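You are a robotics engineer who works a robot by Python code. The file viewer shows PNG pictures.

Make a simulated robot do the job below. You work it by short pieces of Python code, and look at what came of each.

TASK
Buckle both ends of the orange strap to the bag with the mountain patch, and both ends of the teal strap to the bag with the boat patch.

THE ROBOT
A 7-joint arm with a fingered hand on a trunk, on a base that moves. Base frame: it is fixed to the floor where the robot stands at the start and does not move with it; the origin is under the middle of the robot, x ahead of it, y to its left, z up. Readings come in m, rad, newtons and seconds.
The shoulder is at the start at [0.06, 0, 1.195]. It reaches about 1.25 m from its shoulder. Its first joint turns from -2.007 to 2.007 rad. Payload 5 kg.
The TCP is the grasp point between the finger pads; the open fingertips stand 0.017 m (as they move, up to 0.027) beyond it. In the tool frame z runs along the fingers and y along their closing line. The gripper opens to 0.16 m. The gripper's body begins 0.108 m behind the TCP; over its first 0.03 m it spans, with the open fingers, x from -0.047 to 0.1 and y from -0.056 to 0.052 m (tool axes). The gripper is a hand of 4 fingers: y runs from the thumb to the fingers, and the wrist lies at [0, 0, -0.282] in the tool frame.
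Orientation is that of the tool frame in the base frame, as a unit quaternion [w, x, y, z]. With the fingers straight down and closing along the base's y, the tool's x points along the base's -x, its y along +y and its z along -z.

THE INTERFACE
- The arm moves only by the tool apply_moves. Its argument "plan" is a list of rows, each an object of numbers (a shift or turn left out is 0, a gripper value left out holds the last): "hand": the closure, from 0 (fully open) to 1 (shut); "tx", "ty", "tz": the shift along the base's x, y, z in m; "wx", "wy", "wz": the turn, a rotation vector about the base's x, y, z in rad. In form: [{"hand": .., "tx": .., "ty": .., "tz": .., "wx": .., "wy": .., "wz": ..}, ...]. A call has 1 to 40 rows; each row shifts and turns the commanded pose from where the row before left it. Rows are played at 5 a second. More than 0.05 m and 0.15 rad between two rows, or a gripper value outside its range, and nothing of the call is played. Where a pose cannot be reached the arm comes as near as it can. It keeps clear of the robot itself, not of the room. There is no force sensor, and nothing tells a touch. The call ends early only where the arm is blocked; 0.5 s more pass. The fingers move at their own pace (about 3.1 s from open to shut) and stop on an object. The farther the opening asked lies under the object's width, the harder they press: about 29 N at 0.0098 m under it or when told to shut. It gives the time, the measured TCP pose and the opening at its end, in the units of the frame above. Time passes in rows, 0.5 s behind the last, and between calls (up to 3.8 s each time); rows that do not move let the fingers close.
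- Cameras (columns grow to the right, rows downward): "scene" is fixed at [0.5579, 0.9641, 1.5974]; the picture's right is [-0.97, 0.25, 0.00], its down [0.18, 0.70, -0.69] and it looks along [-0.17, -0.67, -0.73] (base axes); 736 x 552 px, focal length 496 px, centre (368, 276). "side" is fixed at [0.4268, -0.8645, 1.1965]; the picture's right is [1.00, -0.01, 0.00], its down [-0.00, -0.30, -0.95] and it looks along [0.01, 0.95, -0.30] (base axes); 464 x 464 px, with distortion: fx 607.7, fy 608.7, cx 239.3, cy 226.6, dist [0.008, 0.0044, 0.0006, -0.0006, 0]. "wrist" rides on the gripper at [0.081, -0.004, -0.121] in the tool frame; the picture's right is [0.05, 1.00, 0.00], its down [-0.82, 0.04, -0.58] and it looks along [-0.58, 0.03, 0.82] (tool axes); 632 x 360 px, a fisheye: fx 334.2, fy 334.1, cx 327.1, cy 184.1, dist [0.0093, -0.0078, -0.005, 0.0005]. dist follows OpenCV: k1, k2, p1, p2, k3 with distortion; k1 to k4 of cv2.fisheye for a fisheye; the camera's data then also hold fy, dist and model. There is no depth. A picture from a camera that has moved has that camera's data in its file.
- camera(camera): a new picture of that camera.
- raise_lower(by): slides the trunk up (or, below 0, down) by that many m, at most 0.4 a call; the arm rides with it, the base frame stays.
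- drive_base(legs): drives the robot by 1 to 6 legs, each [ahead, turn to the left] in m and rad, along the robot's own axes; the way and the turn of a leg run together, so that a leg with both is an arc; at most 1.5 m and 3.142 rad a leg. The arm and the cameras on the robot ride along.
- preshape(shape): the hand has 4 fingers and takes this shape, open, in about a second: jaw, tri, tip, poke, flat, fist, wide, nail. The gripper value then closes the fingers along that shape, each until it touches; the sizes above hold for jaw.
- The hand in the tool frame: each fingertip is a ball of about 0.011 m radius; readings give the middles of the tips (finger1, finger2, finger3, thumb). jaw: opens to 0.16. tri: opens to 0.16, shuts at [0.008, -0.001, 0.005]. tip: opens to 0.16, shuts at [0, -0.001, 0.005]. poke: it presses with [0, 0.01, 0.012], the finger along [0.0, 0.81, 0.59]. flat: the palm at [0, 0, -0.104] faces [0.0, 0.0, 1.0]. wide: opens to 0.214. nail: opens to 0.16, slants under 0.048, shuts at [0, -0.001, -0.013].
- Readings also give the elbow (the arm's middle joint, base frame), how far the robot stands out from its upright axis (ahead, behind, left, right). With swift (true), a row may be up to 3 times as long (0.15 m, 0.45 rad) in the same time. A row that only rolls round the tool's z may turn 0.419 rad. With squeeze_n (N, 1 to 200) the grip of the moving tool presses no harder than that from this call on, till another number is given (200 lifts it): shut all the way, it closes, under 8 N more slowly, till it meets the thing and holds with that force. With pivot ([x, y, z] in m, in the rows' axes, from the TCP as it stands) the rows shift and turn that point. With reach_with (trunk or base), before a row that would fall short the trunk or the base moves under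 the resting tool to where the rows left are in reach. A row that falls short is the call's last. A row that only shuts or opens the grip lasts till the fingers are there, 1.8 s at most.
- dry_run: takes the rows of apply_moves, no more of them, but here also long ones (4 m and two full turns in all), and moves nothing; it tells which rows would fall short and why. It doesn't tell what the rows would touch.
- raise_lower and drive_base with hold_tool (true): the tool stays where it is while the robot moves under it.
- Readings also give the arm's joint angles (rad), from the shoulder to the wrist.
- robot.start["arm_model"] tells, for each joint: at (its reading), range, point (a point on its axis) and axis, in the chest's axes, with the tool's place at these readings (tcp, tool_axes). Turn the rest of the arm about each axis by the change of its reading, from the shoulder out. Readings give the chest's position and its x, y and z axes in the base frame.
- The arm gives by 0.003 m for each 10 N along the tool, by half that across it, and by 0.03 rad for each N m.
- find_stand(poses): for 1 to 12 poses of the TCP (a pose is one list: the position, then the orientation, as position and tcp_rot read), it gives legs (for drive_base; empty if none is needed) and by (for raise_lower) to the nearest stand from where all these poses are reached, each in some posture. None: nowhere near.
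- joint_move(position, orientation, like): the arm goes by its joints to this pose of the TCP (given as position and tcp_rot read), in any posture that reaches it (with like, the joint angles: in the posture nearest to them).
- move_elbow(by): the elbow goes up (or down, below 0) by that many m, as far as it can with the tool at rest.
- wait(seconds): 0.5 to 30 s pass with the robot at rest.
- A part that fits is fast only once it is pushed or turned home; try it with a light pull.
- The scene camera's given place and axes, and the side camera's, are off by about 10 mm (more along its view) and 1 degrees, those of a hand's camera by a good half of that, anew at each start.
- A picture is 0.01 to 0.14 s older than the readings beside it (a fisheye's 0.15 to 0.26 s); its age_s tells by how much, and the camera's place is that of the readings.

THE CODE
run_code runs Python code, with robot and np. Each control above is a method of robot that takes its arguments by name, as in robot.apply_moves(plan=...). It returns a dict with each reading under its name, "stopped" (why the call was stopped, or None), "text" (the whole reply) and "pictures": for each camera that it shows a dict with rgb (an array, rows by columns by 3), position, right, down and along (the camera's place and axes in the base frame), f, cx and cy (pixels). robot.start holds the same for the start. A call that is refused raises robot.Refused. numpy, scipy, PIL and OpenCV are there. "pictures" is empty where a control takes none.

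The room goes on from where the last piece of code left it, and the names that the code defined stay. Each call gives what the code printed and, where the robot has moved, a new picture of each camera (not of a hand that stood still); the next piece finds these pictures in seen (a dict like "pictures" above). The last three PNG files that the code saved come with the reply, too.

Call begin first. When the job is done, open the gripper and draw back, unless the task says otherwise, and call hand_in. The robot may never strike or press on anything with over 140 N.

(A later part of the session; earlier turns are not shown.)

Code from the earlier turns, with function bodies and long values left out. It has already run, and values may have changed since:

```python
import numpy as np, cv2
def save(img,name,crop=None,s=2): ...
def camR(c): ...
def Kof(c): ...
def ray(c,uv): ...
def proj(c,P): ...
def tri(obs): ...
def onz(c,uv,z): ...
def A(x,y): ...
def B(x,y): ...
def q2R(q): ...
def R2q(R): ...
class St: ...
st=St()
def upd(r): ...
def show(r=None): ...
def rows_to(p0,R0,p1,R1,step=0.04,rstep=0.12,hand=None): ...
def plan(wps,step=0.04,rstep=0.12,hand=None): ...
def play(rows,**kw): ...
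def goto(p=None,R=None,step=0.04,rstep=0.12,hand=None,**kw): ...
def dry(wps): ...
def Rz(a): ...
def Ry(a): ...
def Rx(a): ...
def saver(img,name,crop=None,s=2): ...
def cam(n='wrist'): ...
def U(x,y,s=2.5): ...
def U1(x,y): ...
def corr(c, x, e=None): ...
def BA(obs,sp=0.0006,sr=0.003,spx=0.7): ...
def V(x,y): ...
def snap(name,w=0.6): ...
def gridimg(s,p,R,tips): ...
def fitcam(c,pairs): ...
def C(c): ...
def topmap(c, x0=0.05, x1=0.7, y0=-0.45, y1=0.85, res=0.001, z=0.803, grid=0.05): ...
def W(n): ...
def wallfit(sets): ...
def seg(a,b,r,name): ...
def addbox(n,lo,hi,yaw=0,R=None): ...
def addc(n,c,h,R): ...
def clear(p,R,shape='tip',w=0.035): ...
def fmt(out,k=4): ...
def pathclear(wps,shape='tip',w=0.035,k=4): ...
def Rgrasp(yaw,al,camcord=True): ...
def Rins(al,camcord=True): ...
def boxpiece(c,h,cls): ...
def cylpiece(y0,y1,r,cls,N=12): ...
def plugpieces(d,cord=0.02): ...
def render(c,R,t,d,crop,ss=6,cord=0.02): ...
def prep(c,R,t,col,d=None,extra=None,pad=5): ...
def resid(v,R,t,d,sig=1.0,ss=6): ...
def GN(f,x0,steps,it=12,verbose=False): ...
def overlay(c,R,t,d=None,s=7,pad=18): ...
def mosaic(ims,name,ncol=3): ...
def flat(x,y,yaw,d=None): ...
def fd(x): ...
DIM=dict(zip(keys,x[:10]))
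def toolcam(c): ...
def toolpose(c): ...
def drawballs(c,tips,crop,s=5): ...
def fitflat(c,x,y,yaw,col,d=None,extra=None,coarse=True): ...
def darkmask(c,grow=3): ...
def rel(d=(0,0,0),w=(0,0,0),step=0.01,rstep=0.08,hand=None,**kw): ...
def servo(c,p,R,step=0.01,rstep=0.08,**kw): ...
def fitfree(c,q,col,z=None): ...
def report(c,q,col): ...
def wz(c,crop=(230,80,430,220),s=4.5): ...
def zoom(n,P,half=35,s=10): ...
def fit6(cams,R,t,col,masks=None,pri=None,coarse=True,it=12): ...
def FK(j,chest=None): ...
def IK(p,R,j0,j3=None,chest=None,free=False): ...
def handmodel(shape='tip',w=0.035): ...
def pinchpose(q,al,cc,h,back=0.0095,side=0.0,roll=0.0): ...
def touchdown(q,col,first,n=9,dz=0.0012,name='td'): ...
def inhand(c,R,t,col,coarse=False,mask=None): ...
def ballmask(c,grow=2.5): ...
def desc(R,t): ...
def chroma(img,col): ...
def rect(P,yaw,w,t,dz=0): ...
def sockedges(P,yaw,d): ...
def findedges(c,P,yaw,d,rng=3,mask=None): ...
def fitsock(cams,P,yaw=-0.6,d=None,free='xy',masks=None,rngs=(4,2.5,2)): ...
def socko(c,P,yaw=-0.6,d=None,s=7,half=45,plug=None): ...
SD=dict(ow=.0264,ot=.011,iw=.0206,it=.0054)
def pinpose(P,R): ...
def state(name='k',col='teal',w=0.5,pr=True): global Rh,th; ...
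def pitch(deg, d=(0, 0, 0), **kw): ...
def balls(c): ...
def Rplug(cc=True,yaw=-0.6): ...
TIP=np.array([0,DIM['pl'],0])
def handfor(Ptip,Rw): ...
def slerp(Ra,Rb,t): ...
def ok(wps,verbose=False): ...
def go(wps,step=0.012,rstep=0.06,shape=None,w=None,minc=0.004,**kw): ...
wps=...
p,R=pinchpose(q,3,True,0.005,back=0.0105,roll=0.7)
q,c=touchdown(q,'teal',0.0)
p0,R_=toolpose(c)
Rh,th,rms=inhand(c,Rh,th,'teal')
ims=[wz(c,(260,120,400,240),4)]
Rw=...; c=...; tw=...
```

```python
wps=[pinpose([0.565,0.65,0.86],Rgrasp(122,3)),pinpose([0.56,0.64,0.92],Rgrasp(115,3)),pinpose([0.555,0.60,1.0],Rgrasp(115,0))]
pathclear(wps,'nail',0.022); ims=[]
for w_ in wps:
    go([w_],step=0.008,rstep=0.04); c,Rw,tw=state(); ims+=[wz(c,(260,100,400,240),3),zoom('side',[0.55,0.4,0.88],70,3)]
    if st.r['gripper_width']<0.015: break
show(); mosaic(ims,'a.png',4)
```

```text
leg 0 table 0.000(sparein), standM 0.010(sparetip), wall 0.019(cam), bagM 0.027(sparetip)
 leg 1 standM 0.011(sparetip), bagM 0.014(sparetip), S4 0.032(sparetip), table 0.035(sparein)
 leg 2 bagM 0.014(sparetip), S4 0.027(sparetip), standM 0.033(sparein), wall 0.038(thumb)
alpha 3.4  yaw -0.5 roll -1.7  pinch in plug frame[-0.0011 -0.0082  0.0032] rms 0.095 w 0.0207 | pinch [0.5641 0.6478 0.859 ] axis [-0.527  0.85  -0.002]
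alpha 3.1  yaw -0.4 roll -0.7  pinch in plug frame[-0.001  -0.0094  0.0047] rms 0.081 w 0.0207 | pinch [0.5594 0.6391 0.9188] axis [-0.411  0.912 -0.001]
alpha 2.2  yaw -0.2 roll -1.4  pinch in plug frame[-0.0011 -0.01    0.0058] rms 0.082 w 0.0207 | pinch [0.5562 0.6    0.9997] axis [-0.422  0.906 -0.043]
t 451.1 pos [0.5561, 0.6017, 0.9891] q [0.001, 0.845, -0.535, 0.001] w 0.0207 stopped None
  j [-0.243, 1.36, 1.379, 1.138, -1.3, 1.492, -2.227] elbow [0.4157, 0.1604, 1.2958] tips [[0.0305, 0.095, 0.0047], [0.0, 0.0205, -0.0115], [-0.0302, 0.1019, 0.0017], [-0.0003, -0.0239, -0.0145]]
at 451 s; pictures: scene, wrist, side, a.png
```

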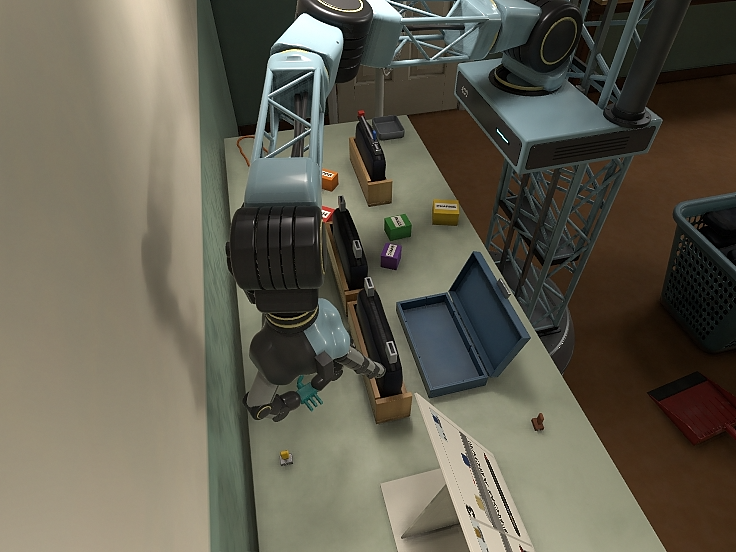

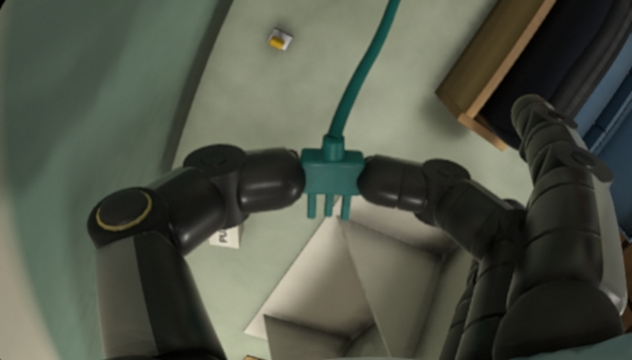

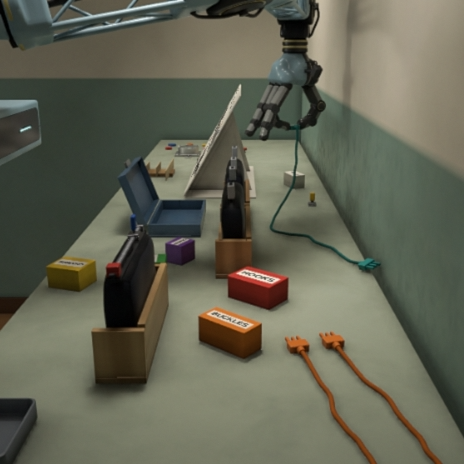

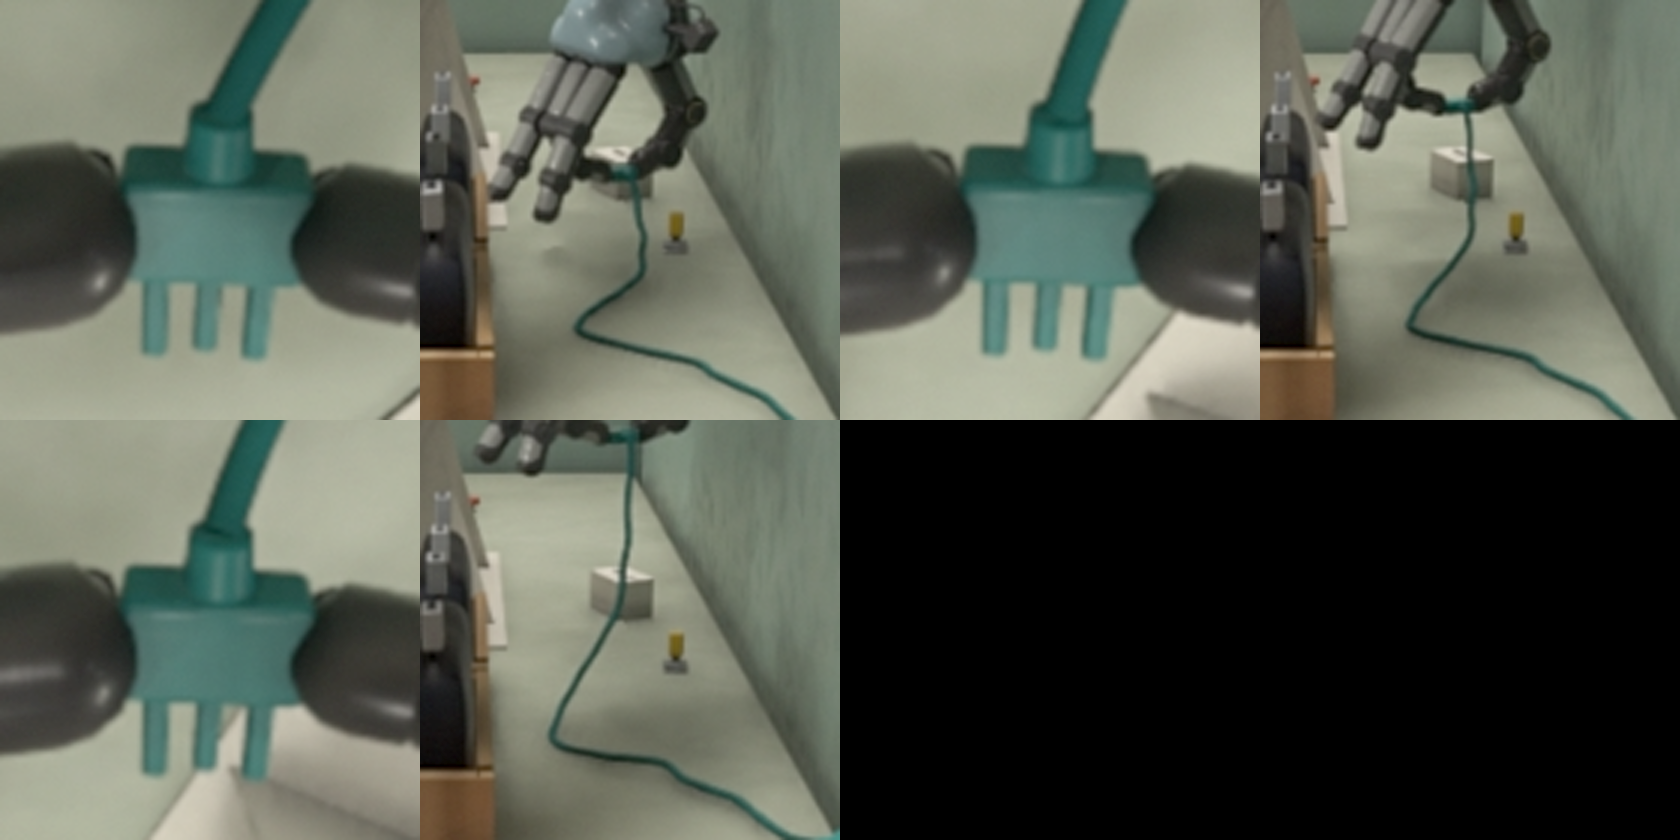

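```python
wps=[pinpose([0.50,0.50,1.10],Rgrasp(120,0)),pinpose([0.44,0.42,1.20],Rgrasp(130,0)),pinpose([0.42,0.40,1.26],Rgrasp(135,0))]
pathclear(wps,'nail',0.022); ims=[]
for w_ in wps:
    go([w_],step=0.012,rstep=0.04); c,Rw,tw=state(); ims+=[wz(c,(260,100,400,240),3),zoom('side',[0.55,0.3,0.92],100,2.1)]
    if st.r['gripper_width']<0.015: break
show(); mosaic(ims,'a.png',4)
```

```text
leg 0 S4 0.042(sparetip), wall 0.042(thumb), bagM 0.052(sparein), board 0.083(spare)
 leg 1 wall 0.101(thumb), S3 0.119(sparein), S4 0.127(sparein), bagM 0.146(sparein)
 leg 2 wall 0.155(cam), S2 0.221(sparein), S3 0.223(sparein), board 0.244(thumb)
alpha 1.9  yaw -0.0 roll -1.8  pinch in plug frame[-0.0013 -0.0096  0.0056] rms 0.091 w 0.0207 | pinch [0.4986 0.5    1.0986] axis [-0.494  0.869 -0.034]
alpha 1.0  yaw -0.0 roll 0.0  pinch in plug frame[-0.001  -0.0091  0.0057] rms 0.083 w 0.02 | pinch [0.4381 0.4188 1.1993] axis [-0.641  0.768 -0.023]
alpha 1.7  yaw 0.1 roll -0.4  pinch in plug frame[-0.0011 -0.0081  0.0041] rms 0.088 w 0.02 | pinch [0.4182 0.3996 1.2609] axis [-0.71   0.704 -0.026]
t 460.5 pos [0.4194, 0.4032, 1.2492] q [0.001, 0.924, -0.383, -0.001] w 0.02 stopped None
  j [0.23, 1.051, 1.78, 1.698, -1.021, 1.686, -2.365] elbow [0.3793, -0.0538, 1.4562] tips [[0.0305, 0.095, 0.0047], [0.0, 0.0205, -0.0115], [-0.0294, 0.1028, 0.0028], [-0.0003, -0.0239, -0.0145]]
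at 460 s; pictures: scene, wrist, side, a.png
```

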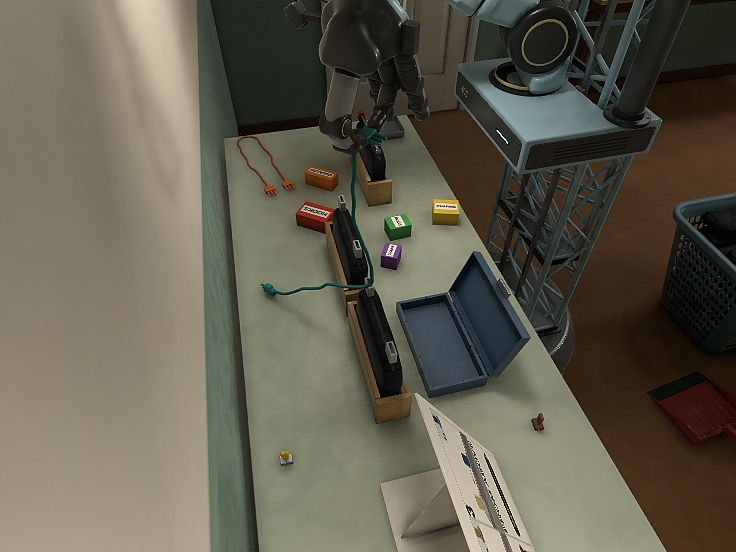

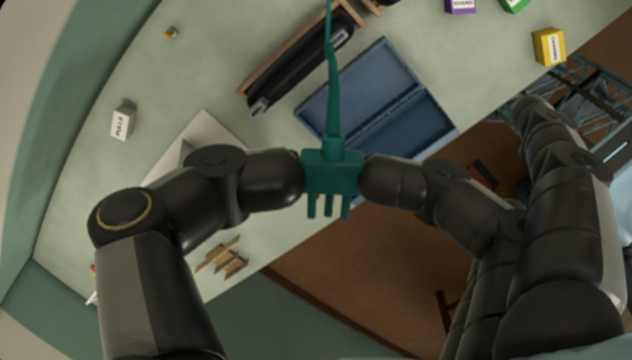

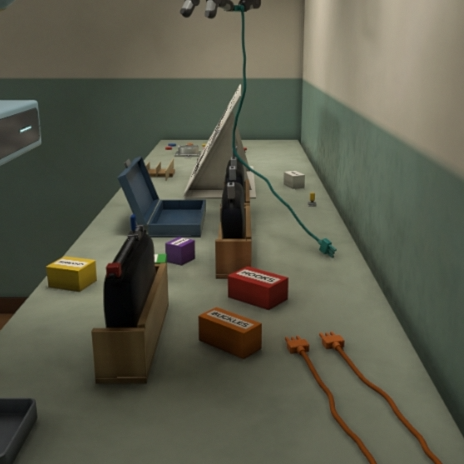

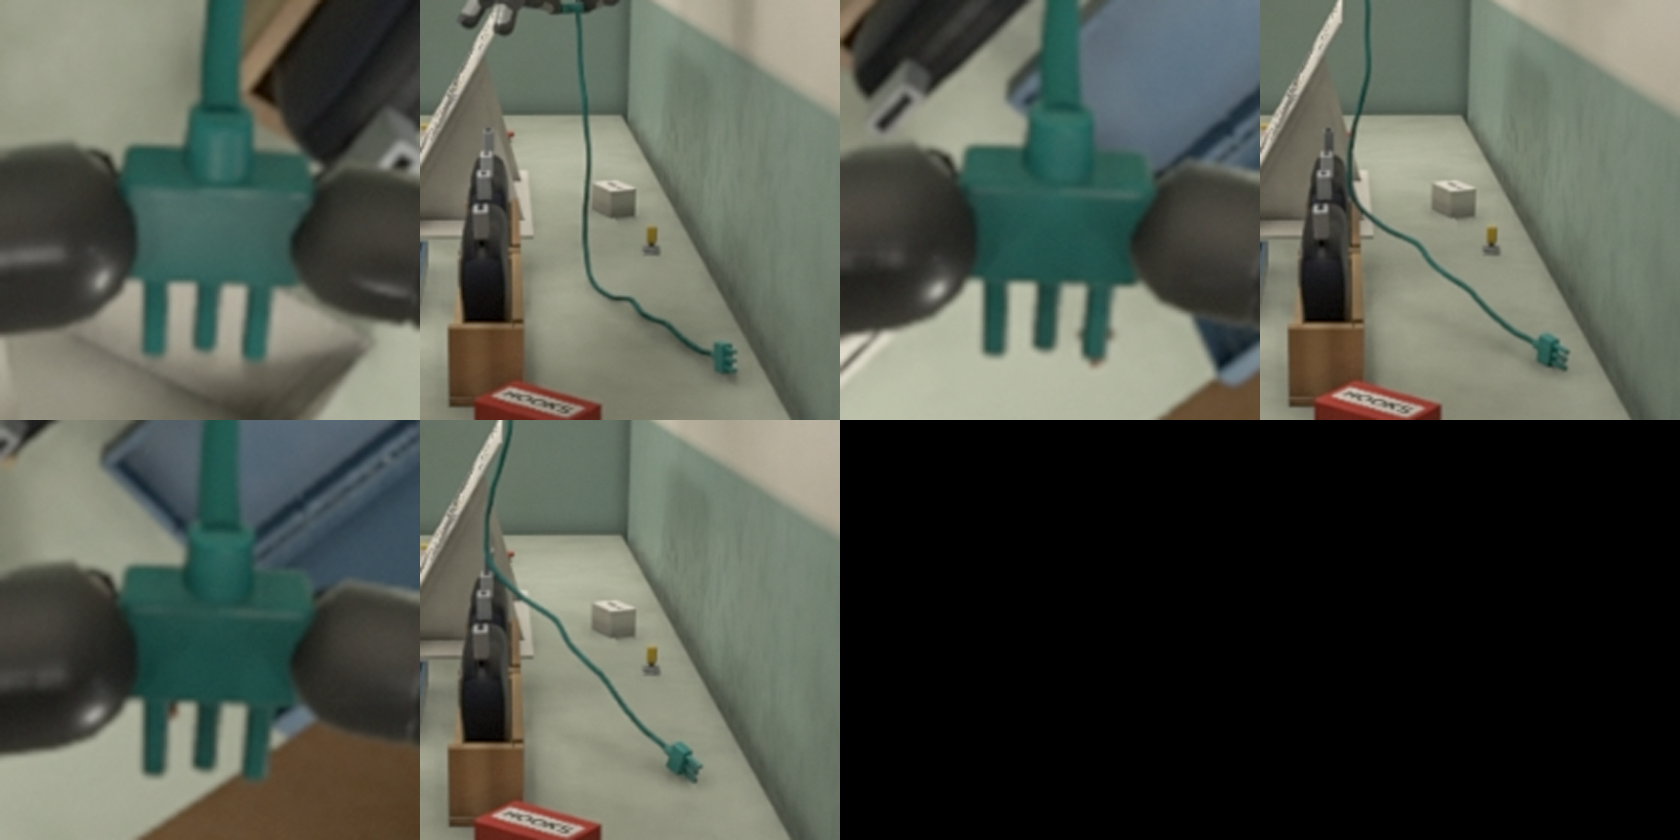

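```python
go([pinpose([0.48,0.35,1.20],Rgrasp(140,0))],step=0.012)
r=upd(robot.drive_base(legs=[[-0.09,0]],hold_tool=True)); print(r['robot x, y, heading'],r['stopped'])
Rt=Rins(6)
wps=[pinpose([0.49,0.33,1.15],slerp(st.R,Rt,0.33)),pinpose([0.49,0.31,1.12],slerp(st.R,Rt,0.66)),pinpose([0.49,0.30,1.10],Rt)]
pathclear(wps,'nail',0.022); assert ok(wps); ims=[]
for w_ in wps:
    go([w_],step=0.012,rstep=0.05); c,Rw,tw=state(); ims+=[wz(c,(260,100,400,240),3),zoom('side',[0.52,0.3,0.98],120,1.75)]
    if st.r['gripper_width']<0.015: break
show(); mosaic(ims,'a.png',4)
```

```text
[-0.1998, 0.0024, 0.003] None
 leg 0 wall 0.106(cam), S2 0.145(sparein), S1 0.168(sparein), bagB 0.171(sparein)
 leg 1 S1 0.119(sparetip), S2 0.127(sparein), bagB 0.137(sparein), wall 0.149(cam)
 leg 2 S2 0.093(palm), S3 0.113(palm), S1 0.115(sparetip), bagB 0.117(palm)
alpha -4.2  yaw -0.4 roll 3.7  pinch in plug frame[-0.     -0.0095  0.0074] rms 0.115 w 0.02 | pinch [0.4897 0.3294 1.151 ] axis [-0.79   0.473 -0.39 ]
alpha -6.1  yaw 0.2 roll 0.3  pinch in plug frame[-0.0008 -0.009   0.0072] rms 0.119 w 0.02 | pinch [0.4879 0.3102 1.1198] axis [-0.607  0.242 -0.757]
alpha -7.2  yaw -0.5 roll -4.7  pinch in plug frame[-0.0016 -0.0093  0.0076] rms 0.164 w 0.0201 | pinch [0.4886 0.2983 1.0988] axis [-0.232  0.005 -0.973]
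t 475.3 pos [0.5008, 0.3001, 1.0964] q [0.005, 0.744, -0.002, 0.668] w 0.0201 stopped None
  j [0.084, 0.937, 0.911, 2.295, -2.623, 1.707, -2.238] elbow [0.283, -0.0004, 1.4759] tips [[0.0305, 0.095, 0.0047], [0.0, 0.0205, -0.0115], [-0.0294, 0.1028, 0.0028], [-0.0003, -0.0239, -0.0145]]
at 475 s; pictures: scene, wrist, side, a.png
```

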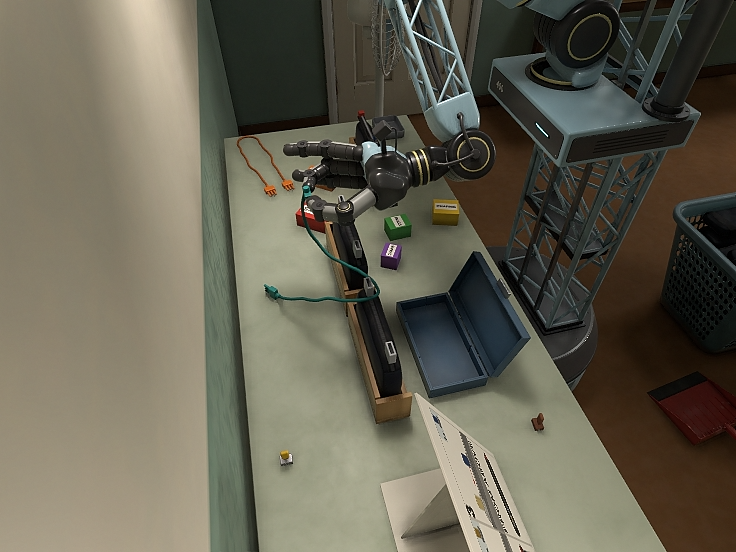

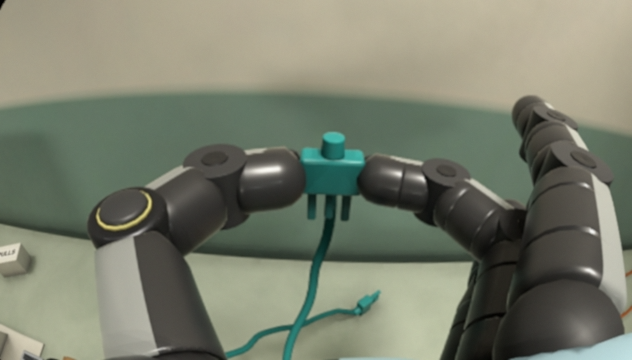

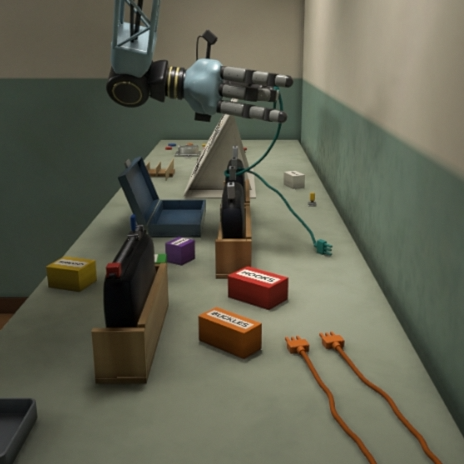

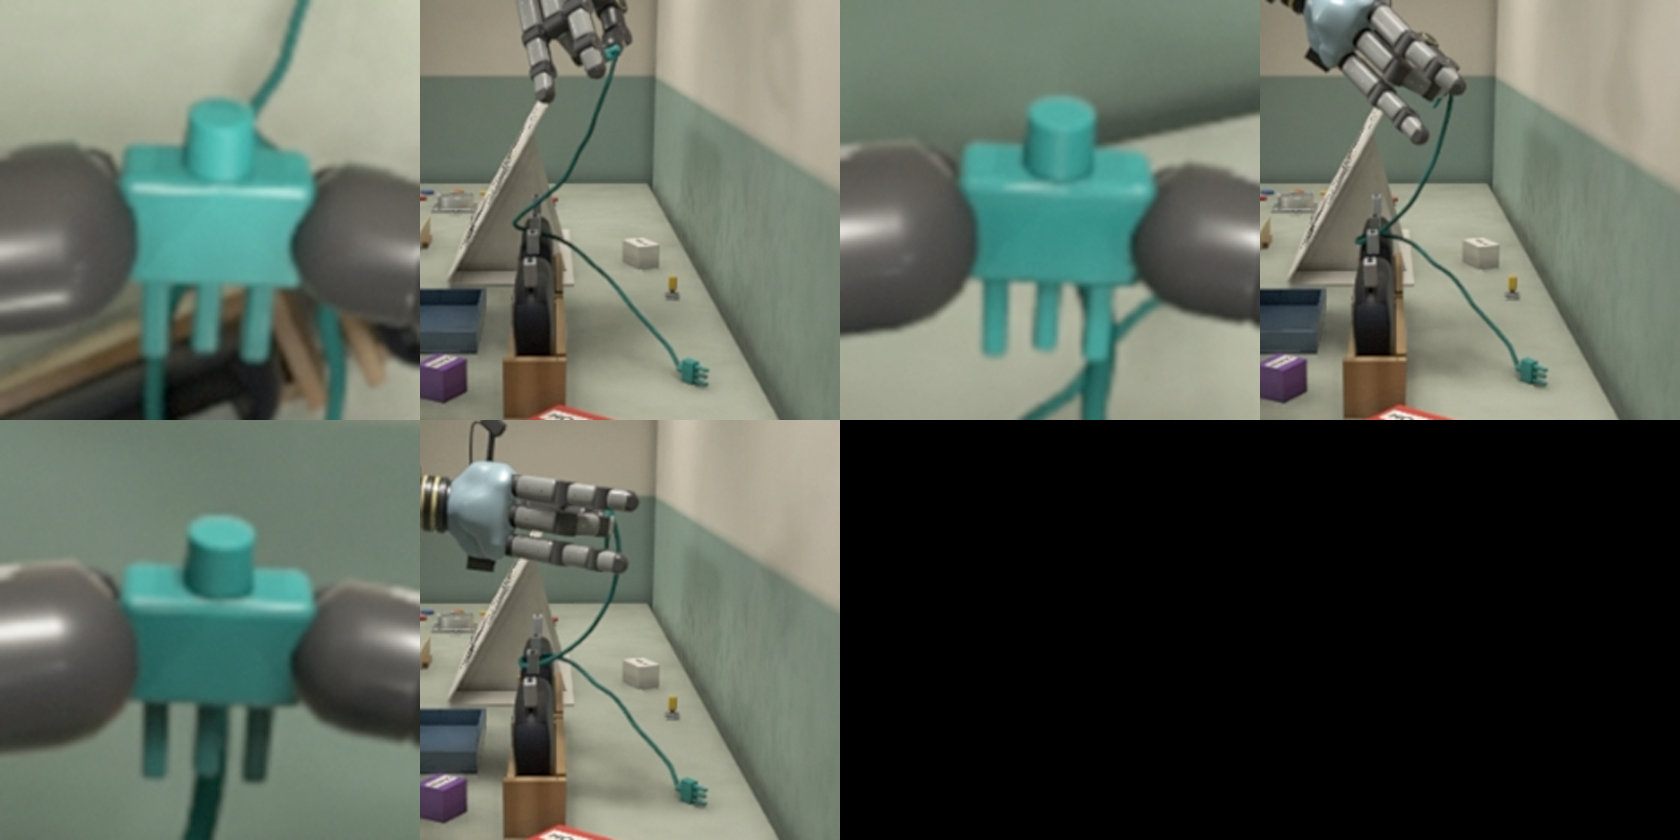

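```python
import inspect
print(DIM, SD, TIP)
print(Rh,th)
c=cam('wrist'); s1=cam('scene'); s2=cam('side')
from PIL import Image
Image.fromarray(c['rgb']).resize((1264,720),Image.LANCZOS).save('w.png')
Image.fromarray(s1['rgb']).resize((1472,1104),Image.LANCZOS).save('s1.png')
Image.fromarray(s2['rgb']).resize((928,928),Image.LANCZOS).save('s2.png')
```

```text
{'W': np.float64(0.026196401259166564), 'L': np.float64(0.017126485064999405), 'T': np.float64(0.009623060292454216), 'pl': np.float64(0.017658135374677607), 'pm': np.float64(0.01612709932739496), 'pw': np.float64(0.0032295027682045386), 'pt': np.float64(0.003501592814330423), 'ps': np.float64(0.008008713877091593), 'nr': np.float64(0.0044865944874424), 'nl': np.float64(0.0075643406990864)} {'ow': 0.0264, 'ot': 0.011, 'iw': 0.0206, 'it': 0.0054} [0.     0.0177 0.    ]
[[-0.0022 -0.9922  0.1252]
 [-0.9966 -0.0081 -0.0817]
 [ 0.0821 -0.1249 -0.9887]] [-0.0087 -0.0015 -0.0053]
at 475 s; pictures: w.png, s1.png, s2.png
```

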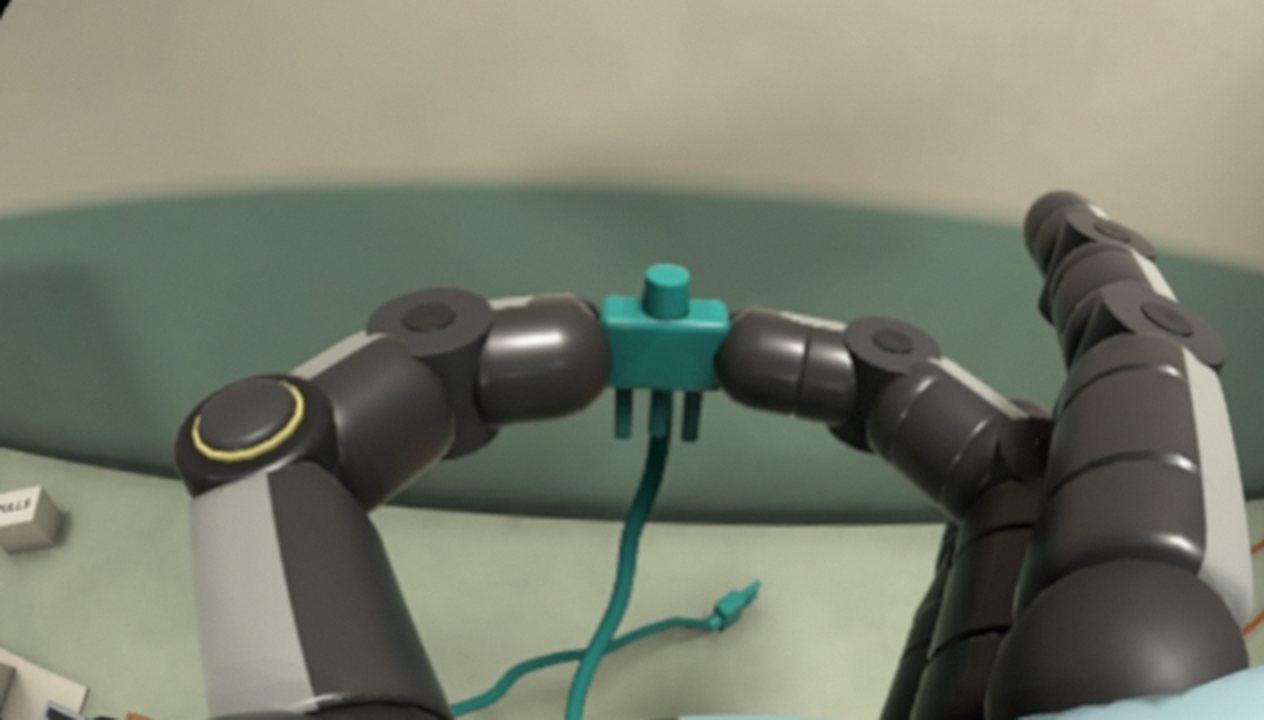

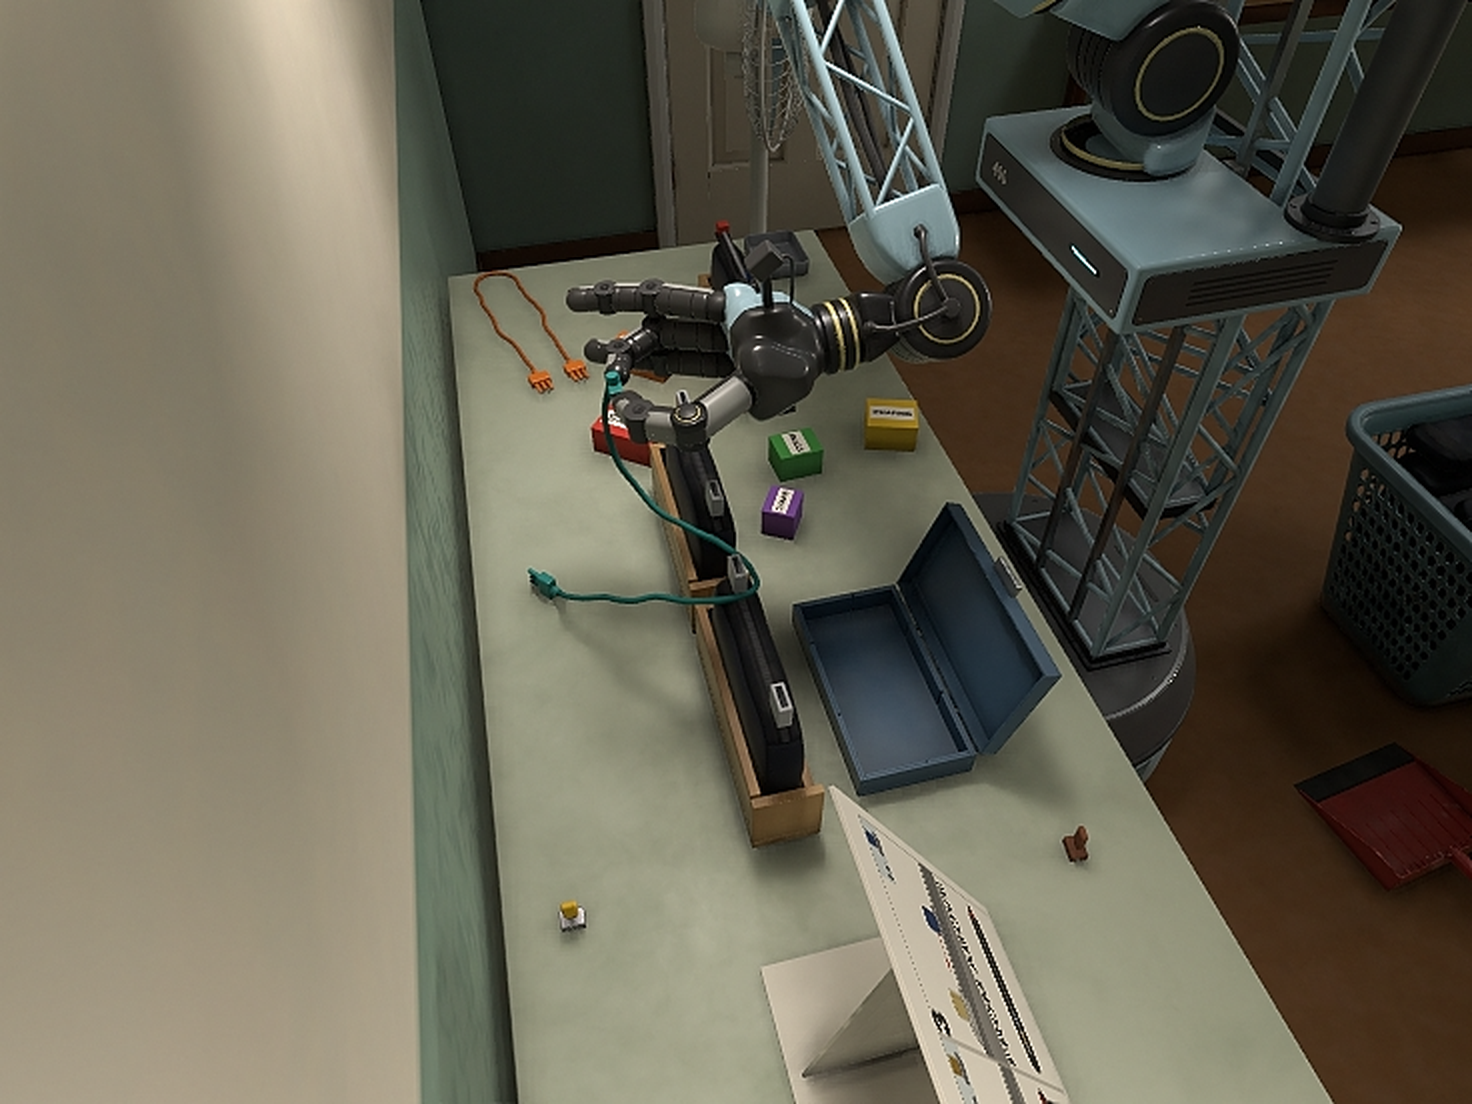

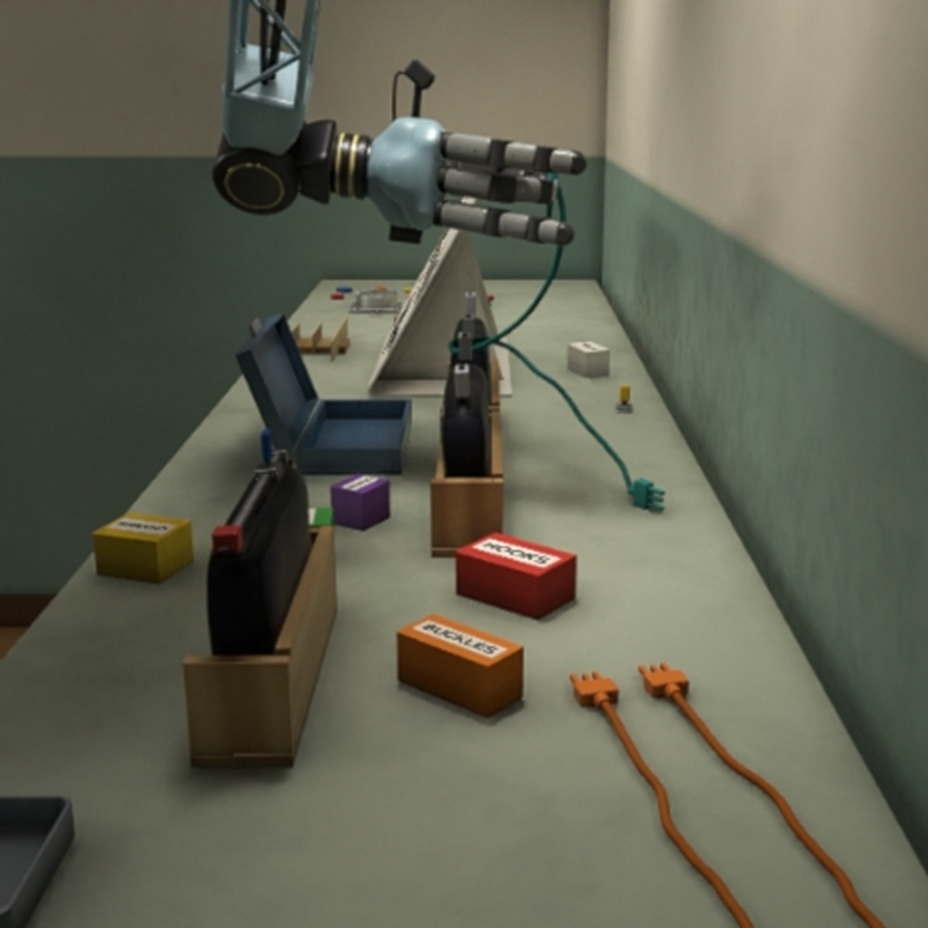

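```python
p=st.p.copy(); R=st.R.copy()
print(ok([(p+np.array([-0.02,0.01,0.09]),R)]))
go([(p+np.array([-0.02,0.01,0.09]),R)],step=0.008)
robot.wait(seconds=0.8)
def look(name='l',scrop=(230,140,450,400),dcrop=(150,40,400,300),k=4):
    global cw,cs,cd
    cw=cam('wrist'); cs=cam('scene'); cd=cam('side')
    a=Image.fromarray(cs['rgb']).crop(scrop); a=a.resize((a.width*k,a.height*k),Image.LANCZOS)
    b=Image.fromarray(cd['rgb']).crop(dcrop); b=b.resize((b.width*k,b.height*k),Image.LANCZOS)
    W=Image.new('RGB',(a.width+b.width,max(a.height,b.height))); W.paste(a,(0,0)); W.paste(b,(a.width,0)); W.save(name+'.png')
look()
```

```text
True
at 480 s; pictures: scene, wrist, side, l.png
```

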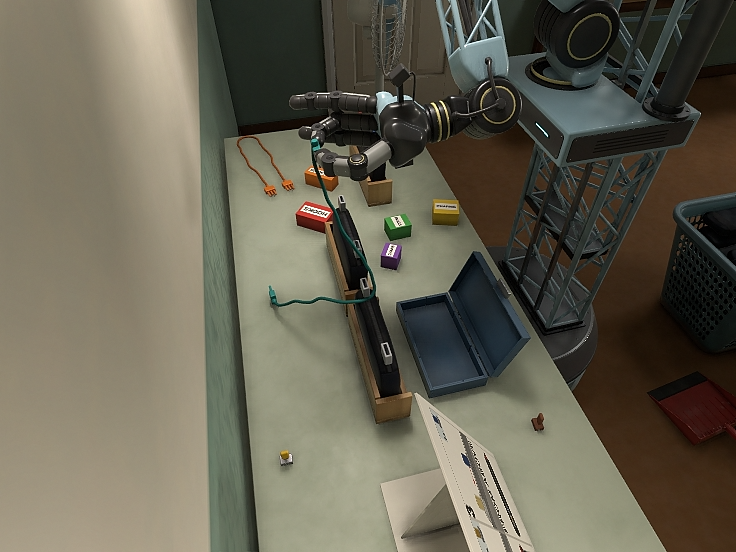

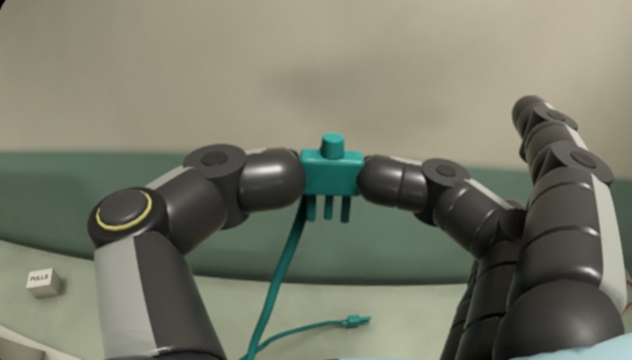

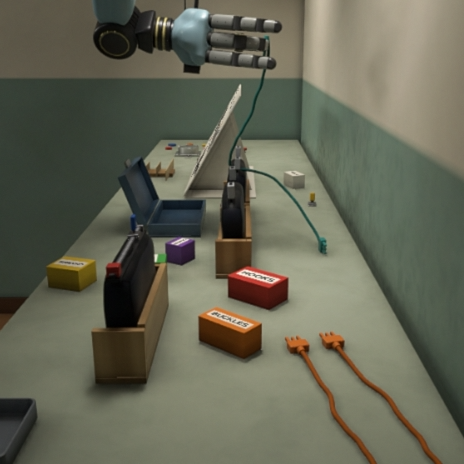

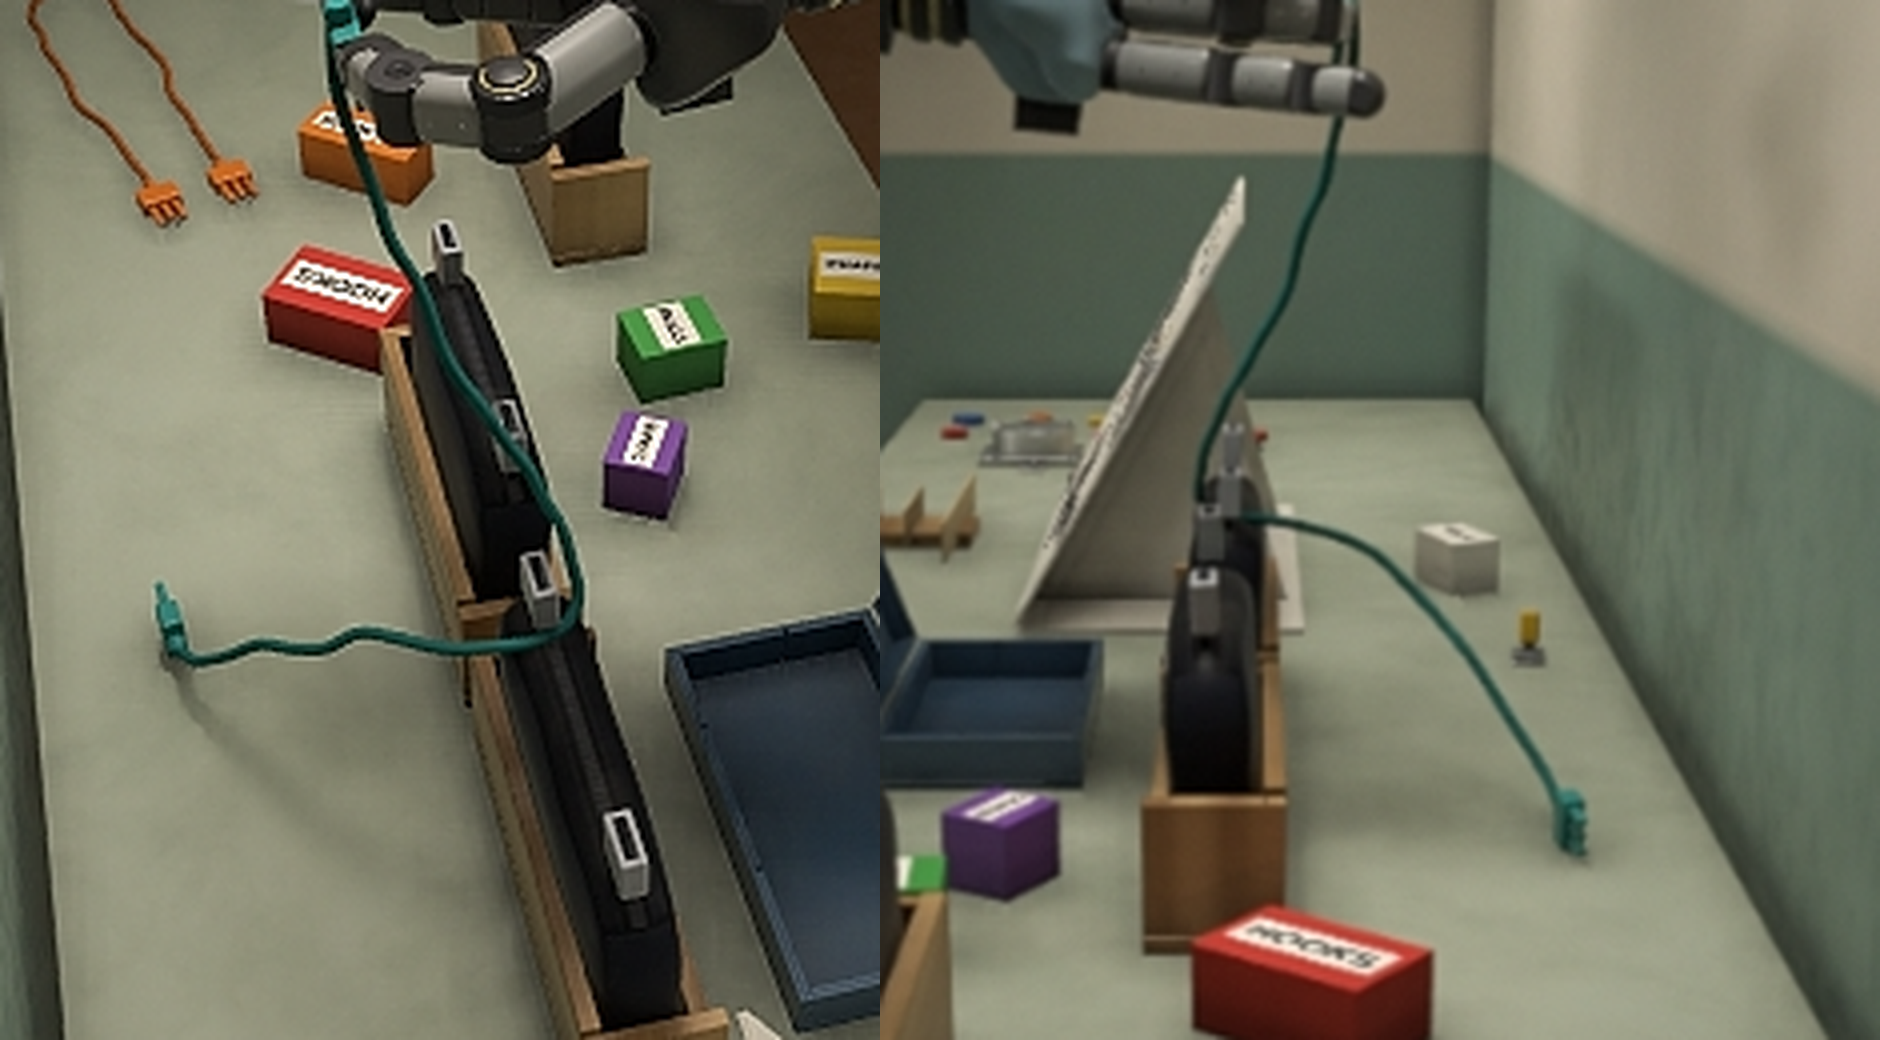

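```python
p=st.p.copy(); R=st.R.copy(); print(p)
wps=[(np.array([0.465,0.41,1.195]),R),(np.array([0.465,0.43,1.25]),R)]
print(ok(wps))
go(wps,step=0.008)
robot.wait(seconds=0.8)
look()
```

```text
[0.4806 0.3098 1.1864]
True
at 486 s; pictures: scene, wrist, side, l.png
```

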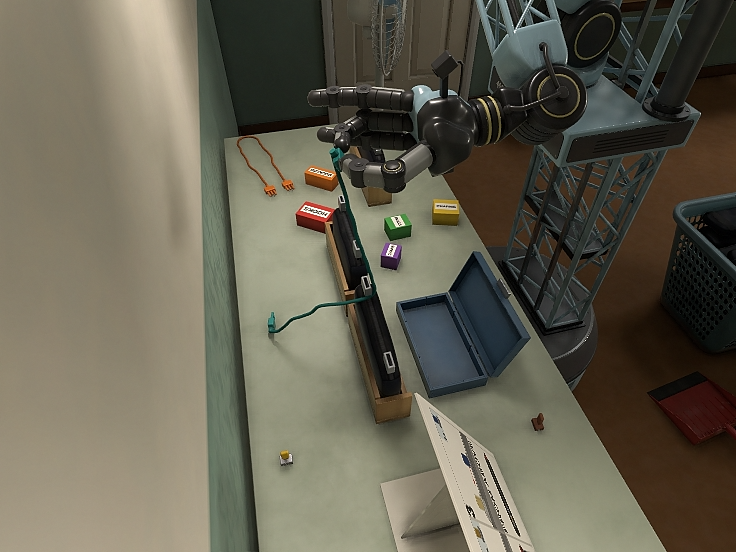

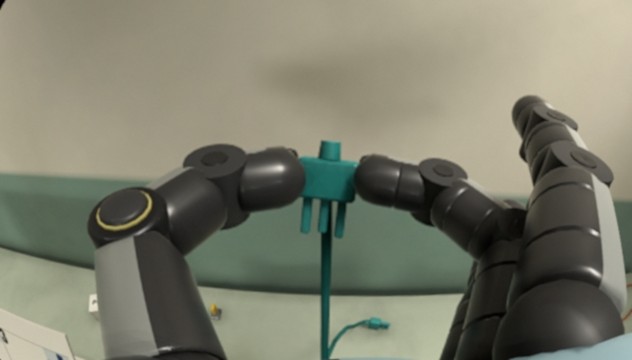

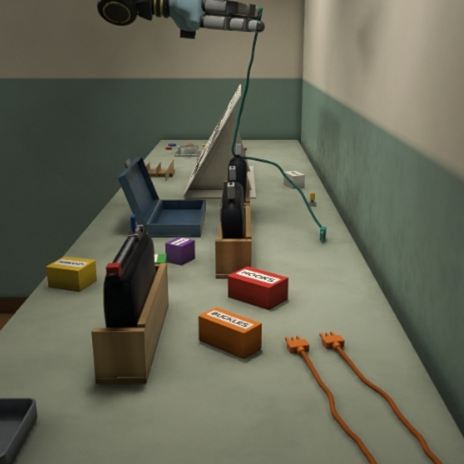

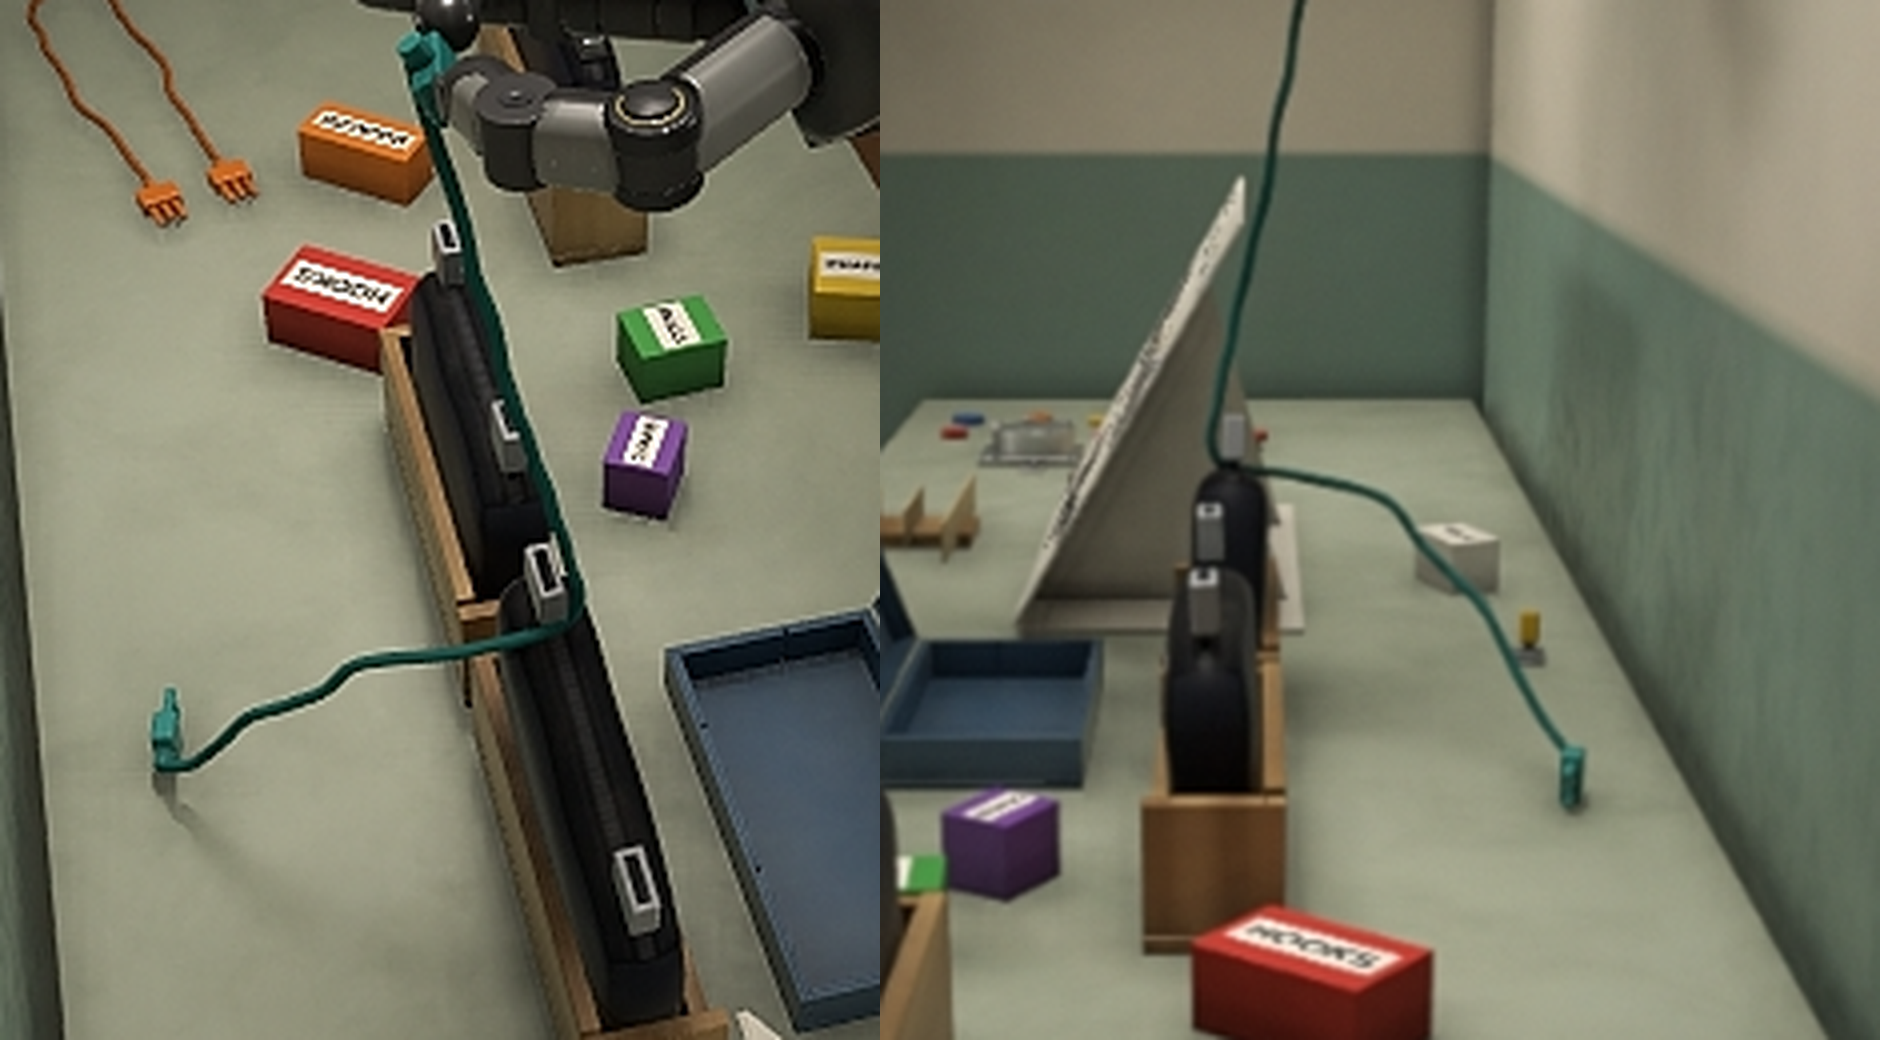

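```python
wps=[(np.array([0.462,0.42,1.19]),R),(np.array([0.455,0.42,1.165]),R)]
go(wps,step=0.004)
robot.wait(seconds=0.8)
look()
```

```text
at 492 s; pictures: scene, wrist, side, l.png
```

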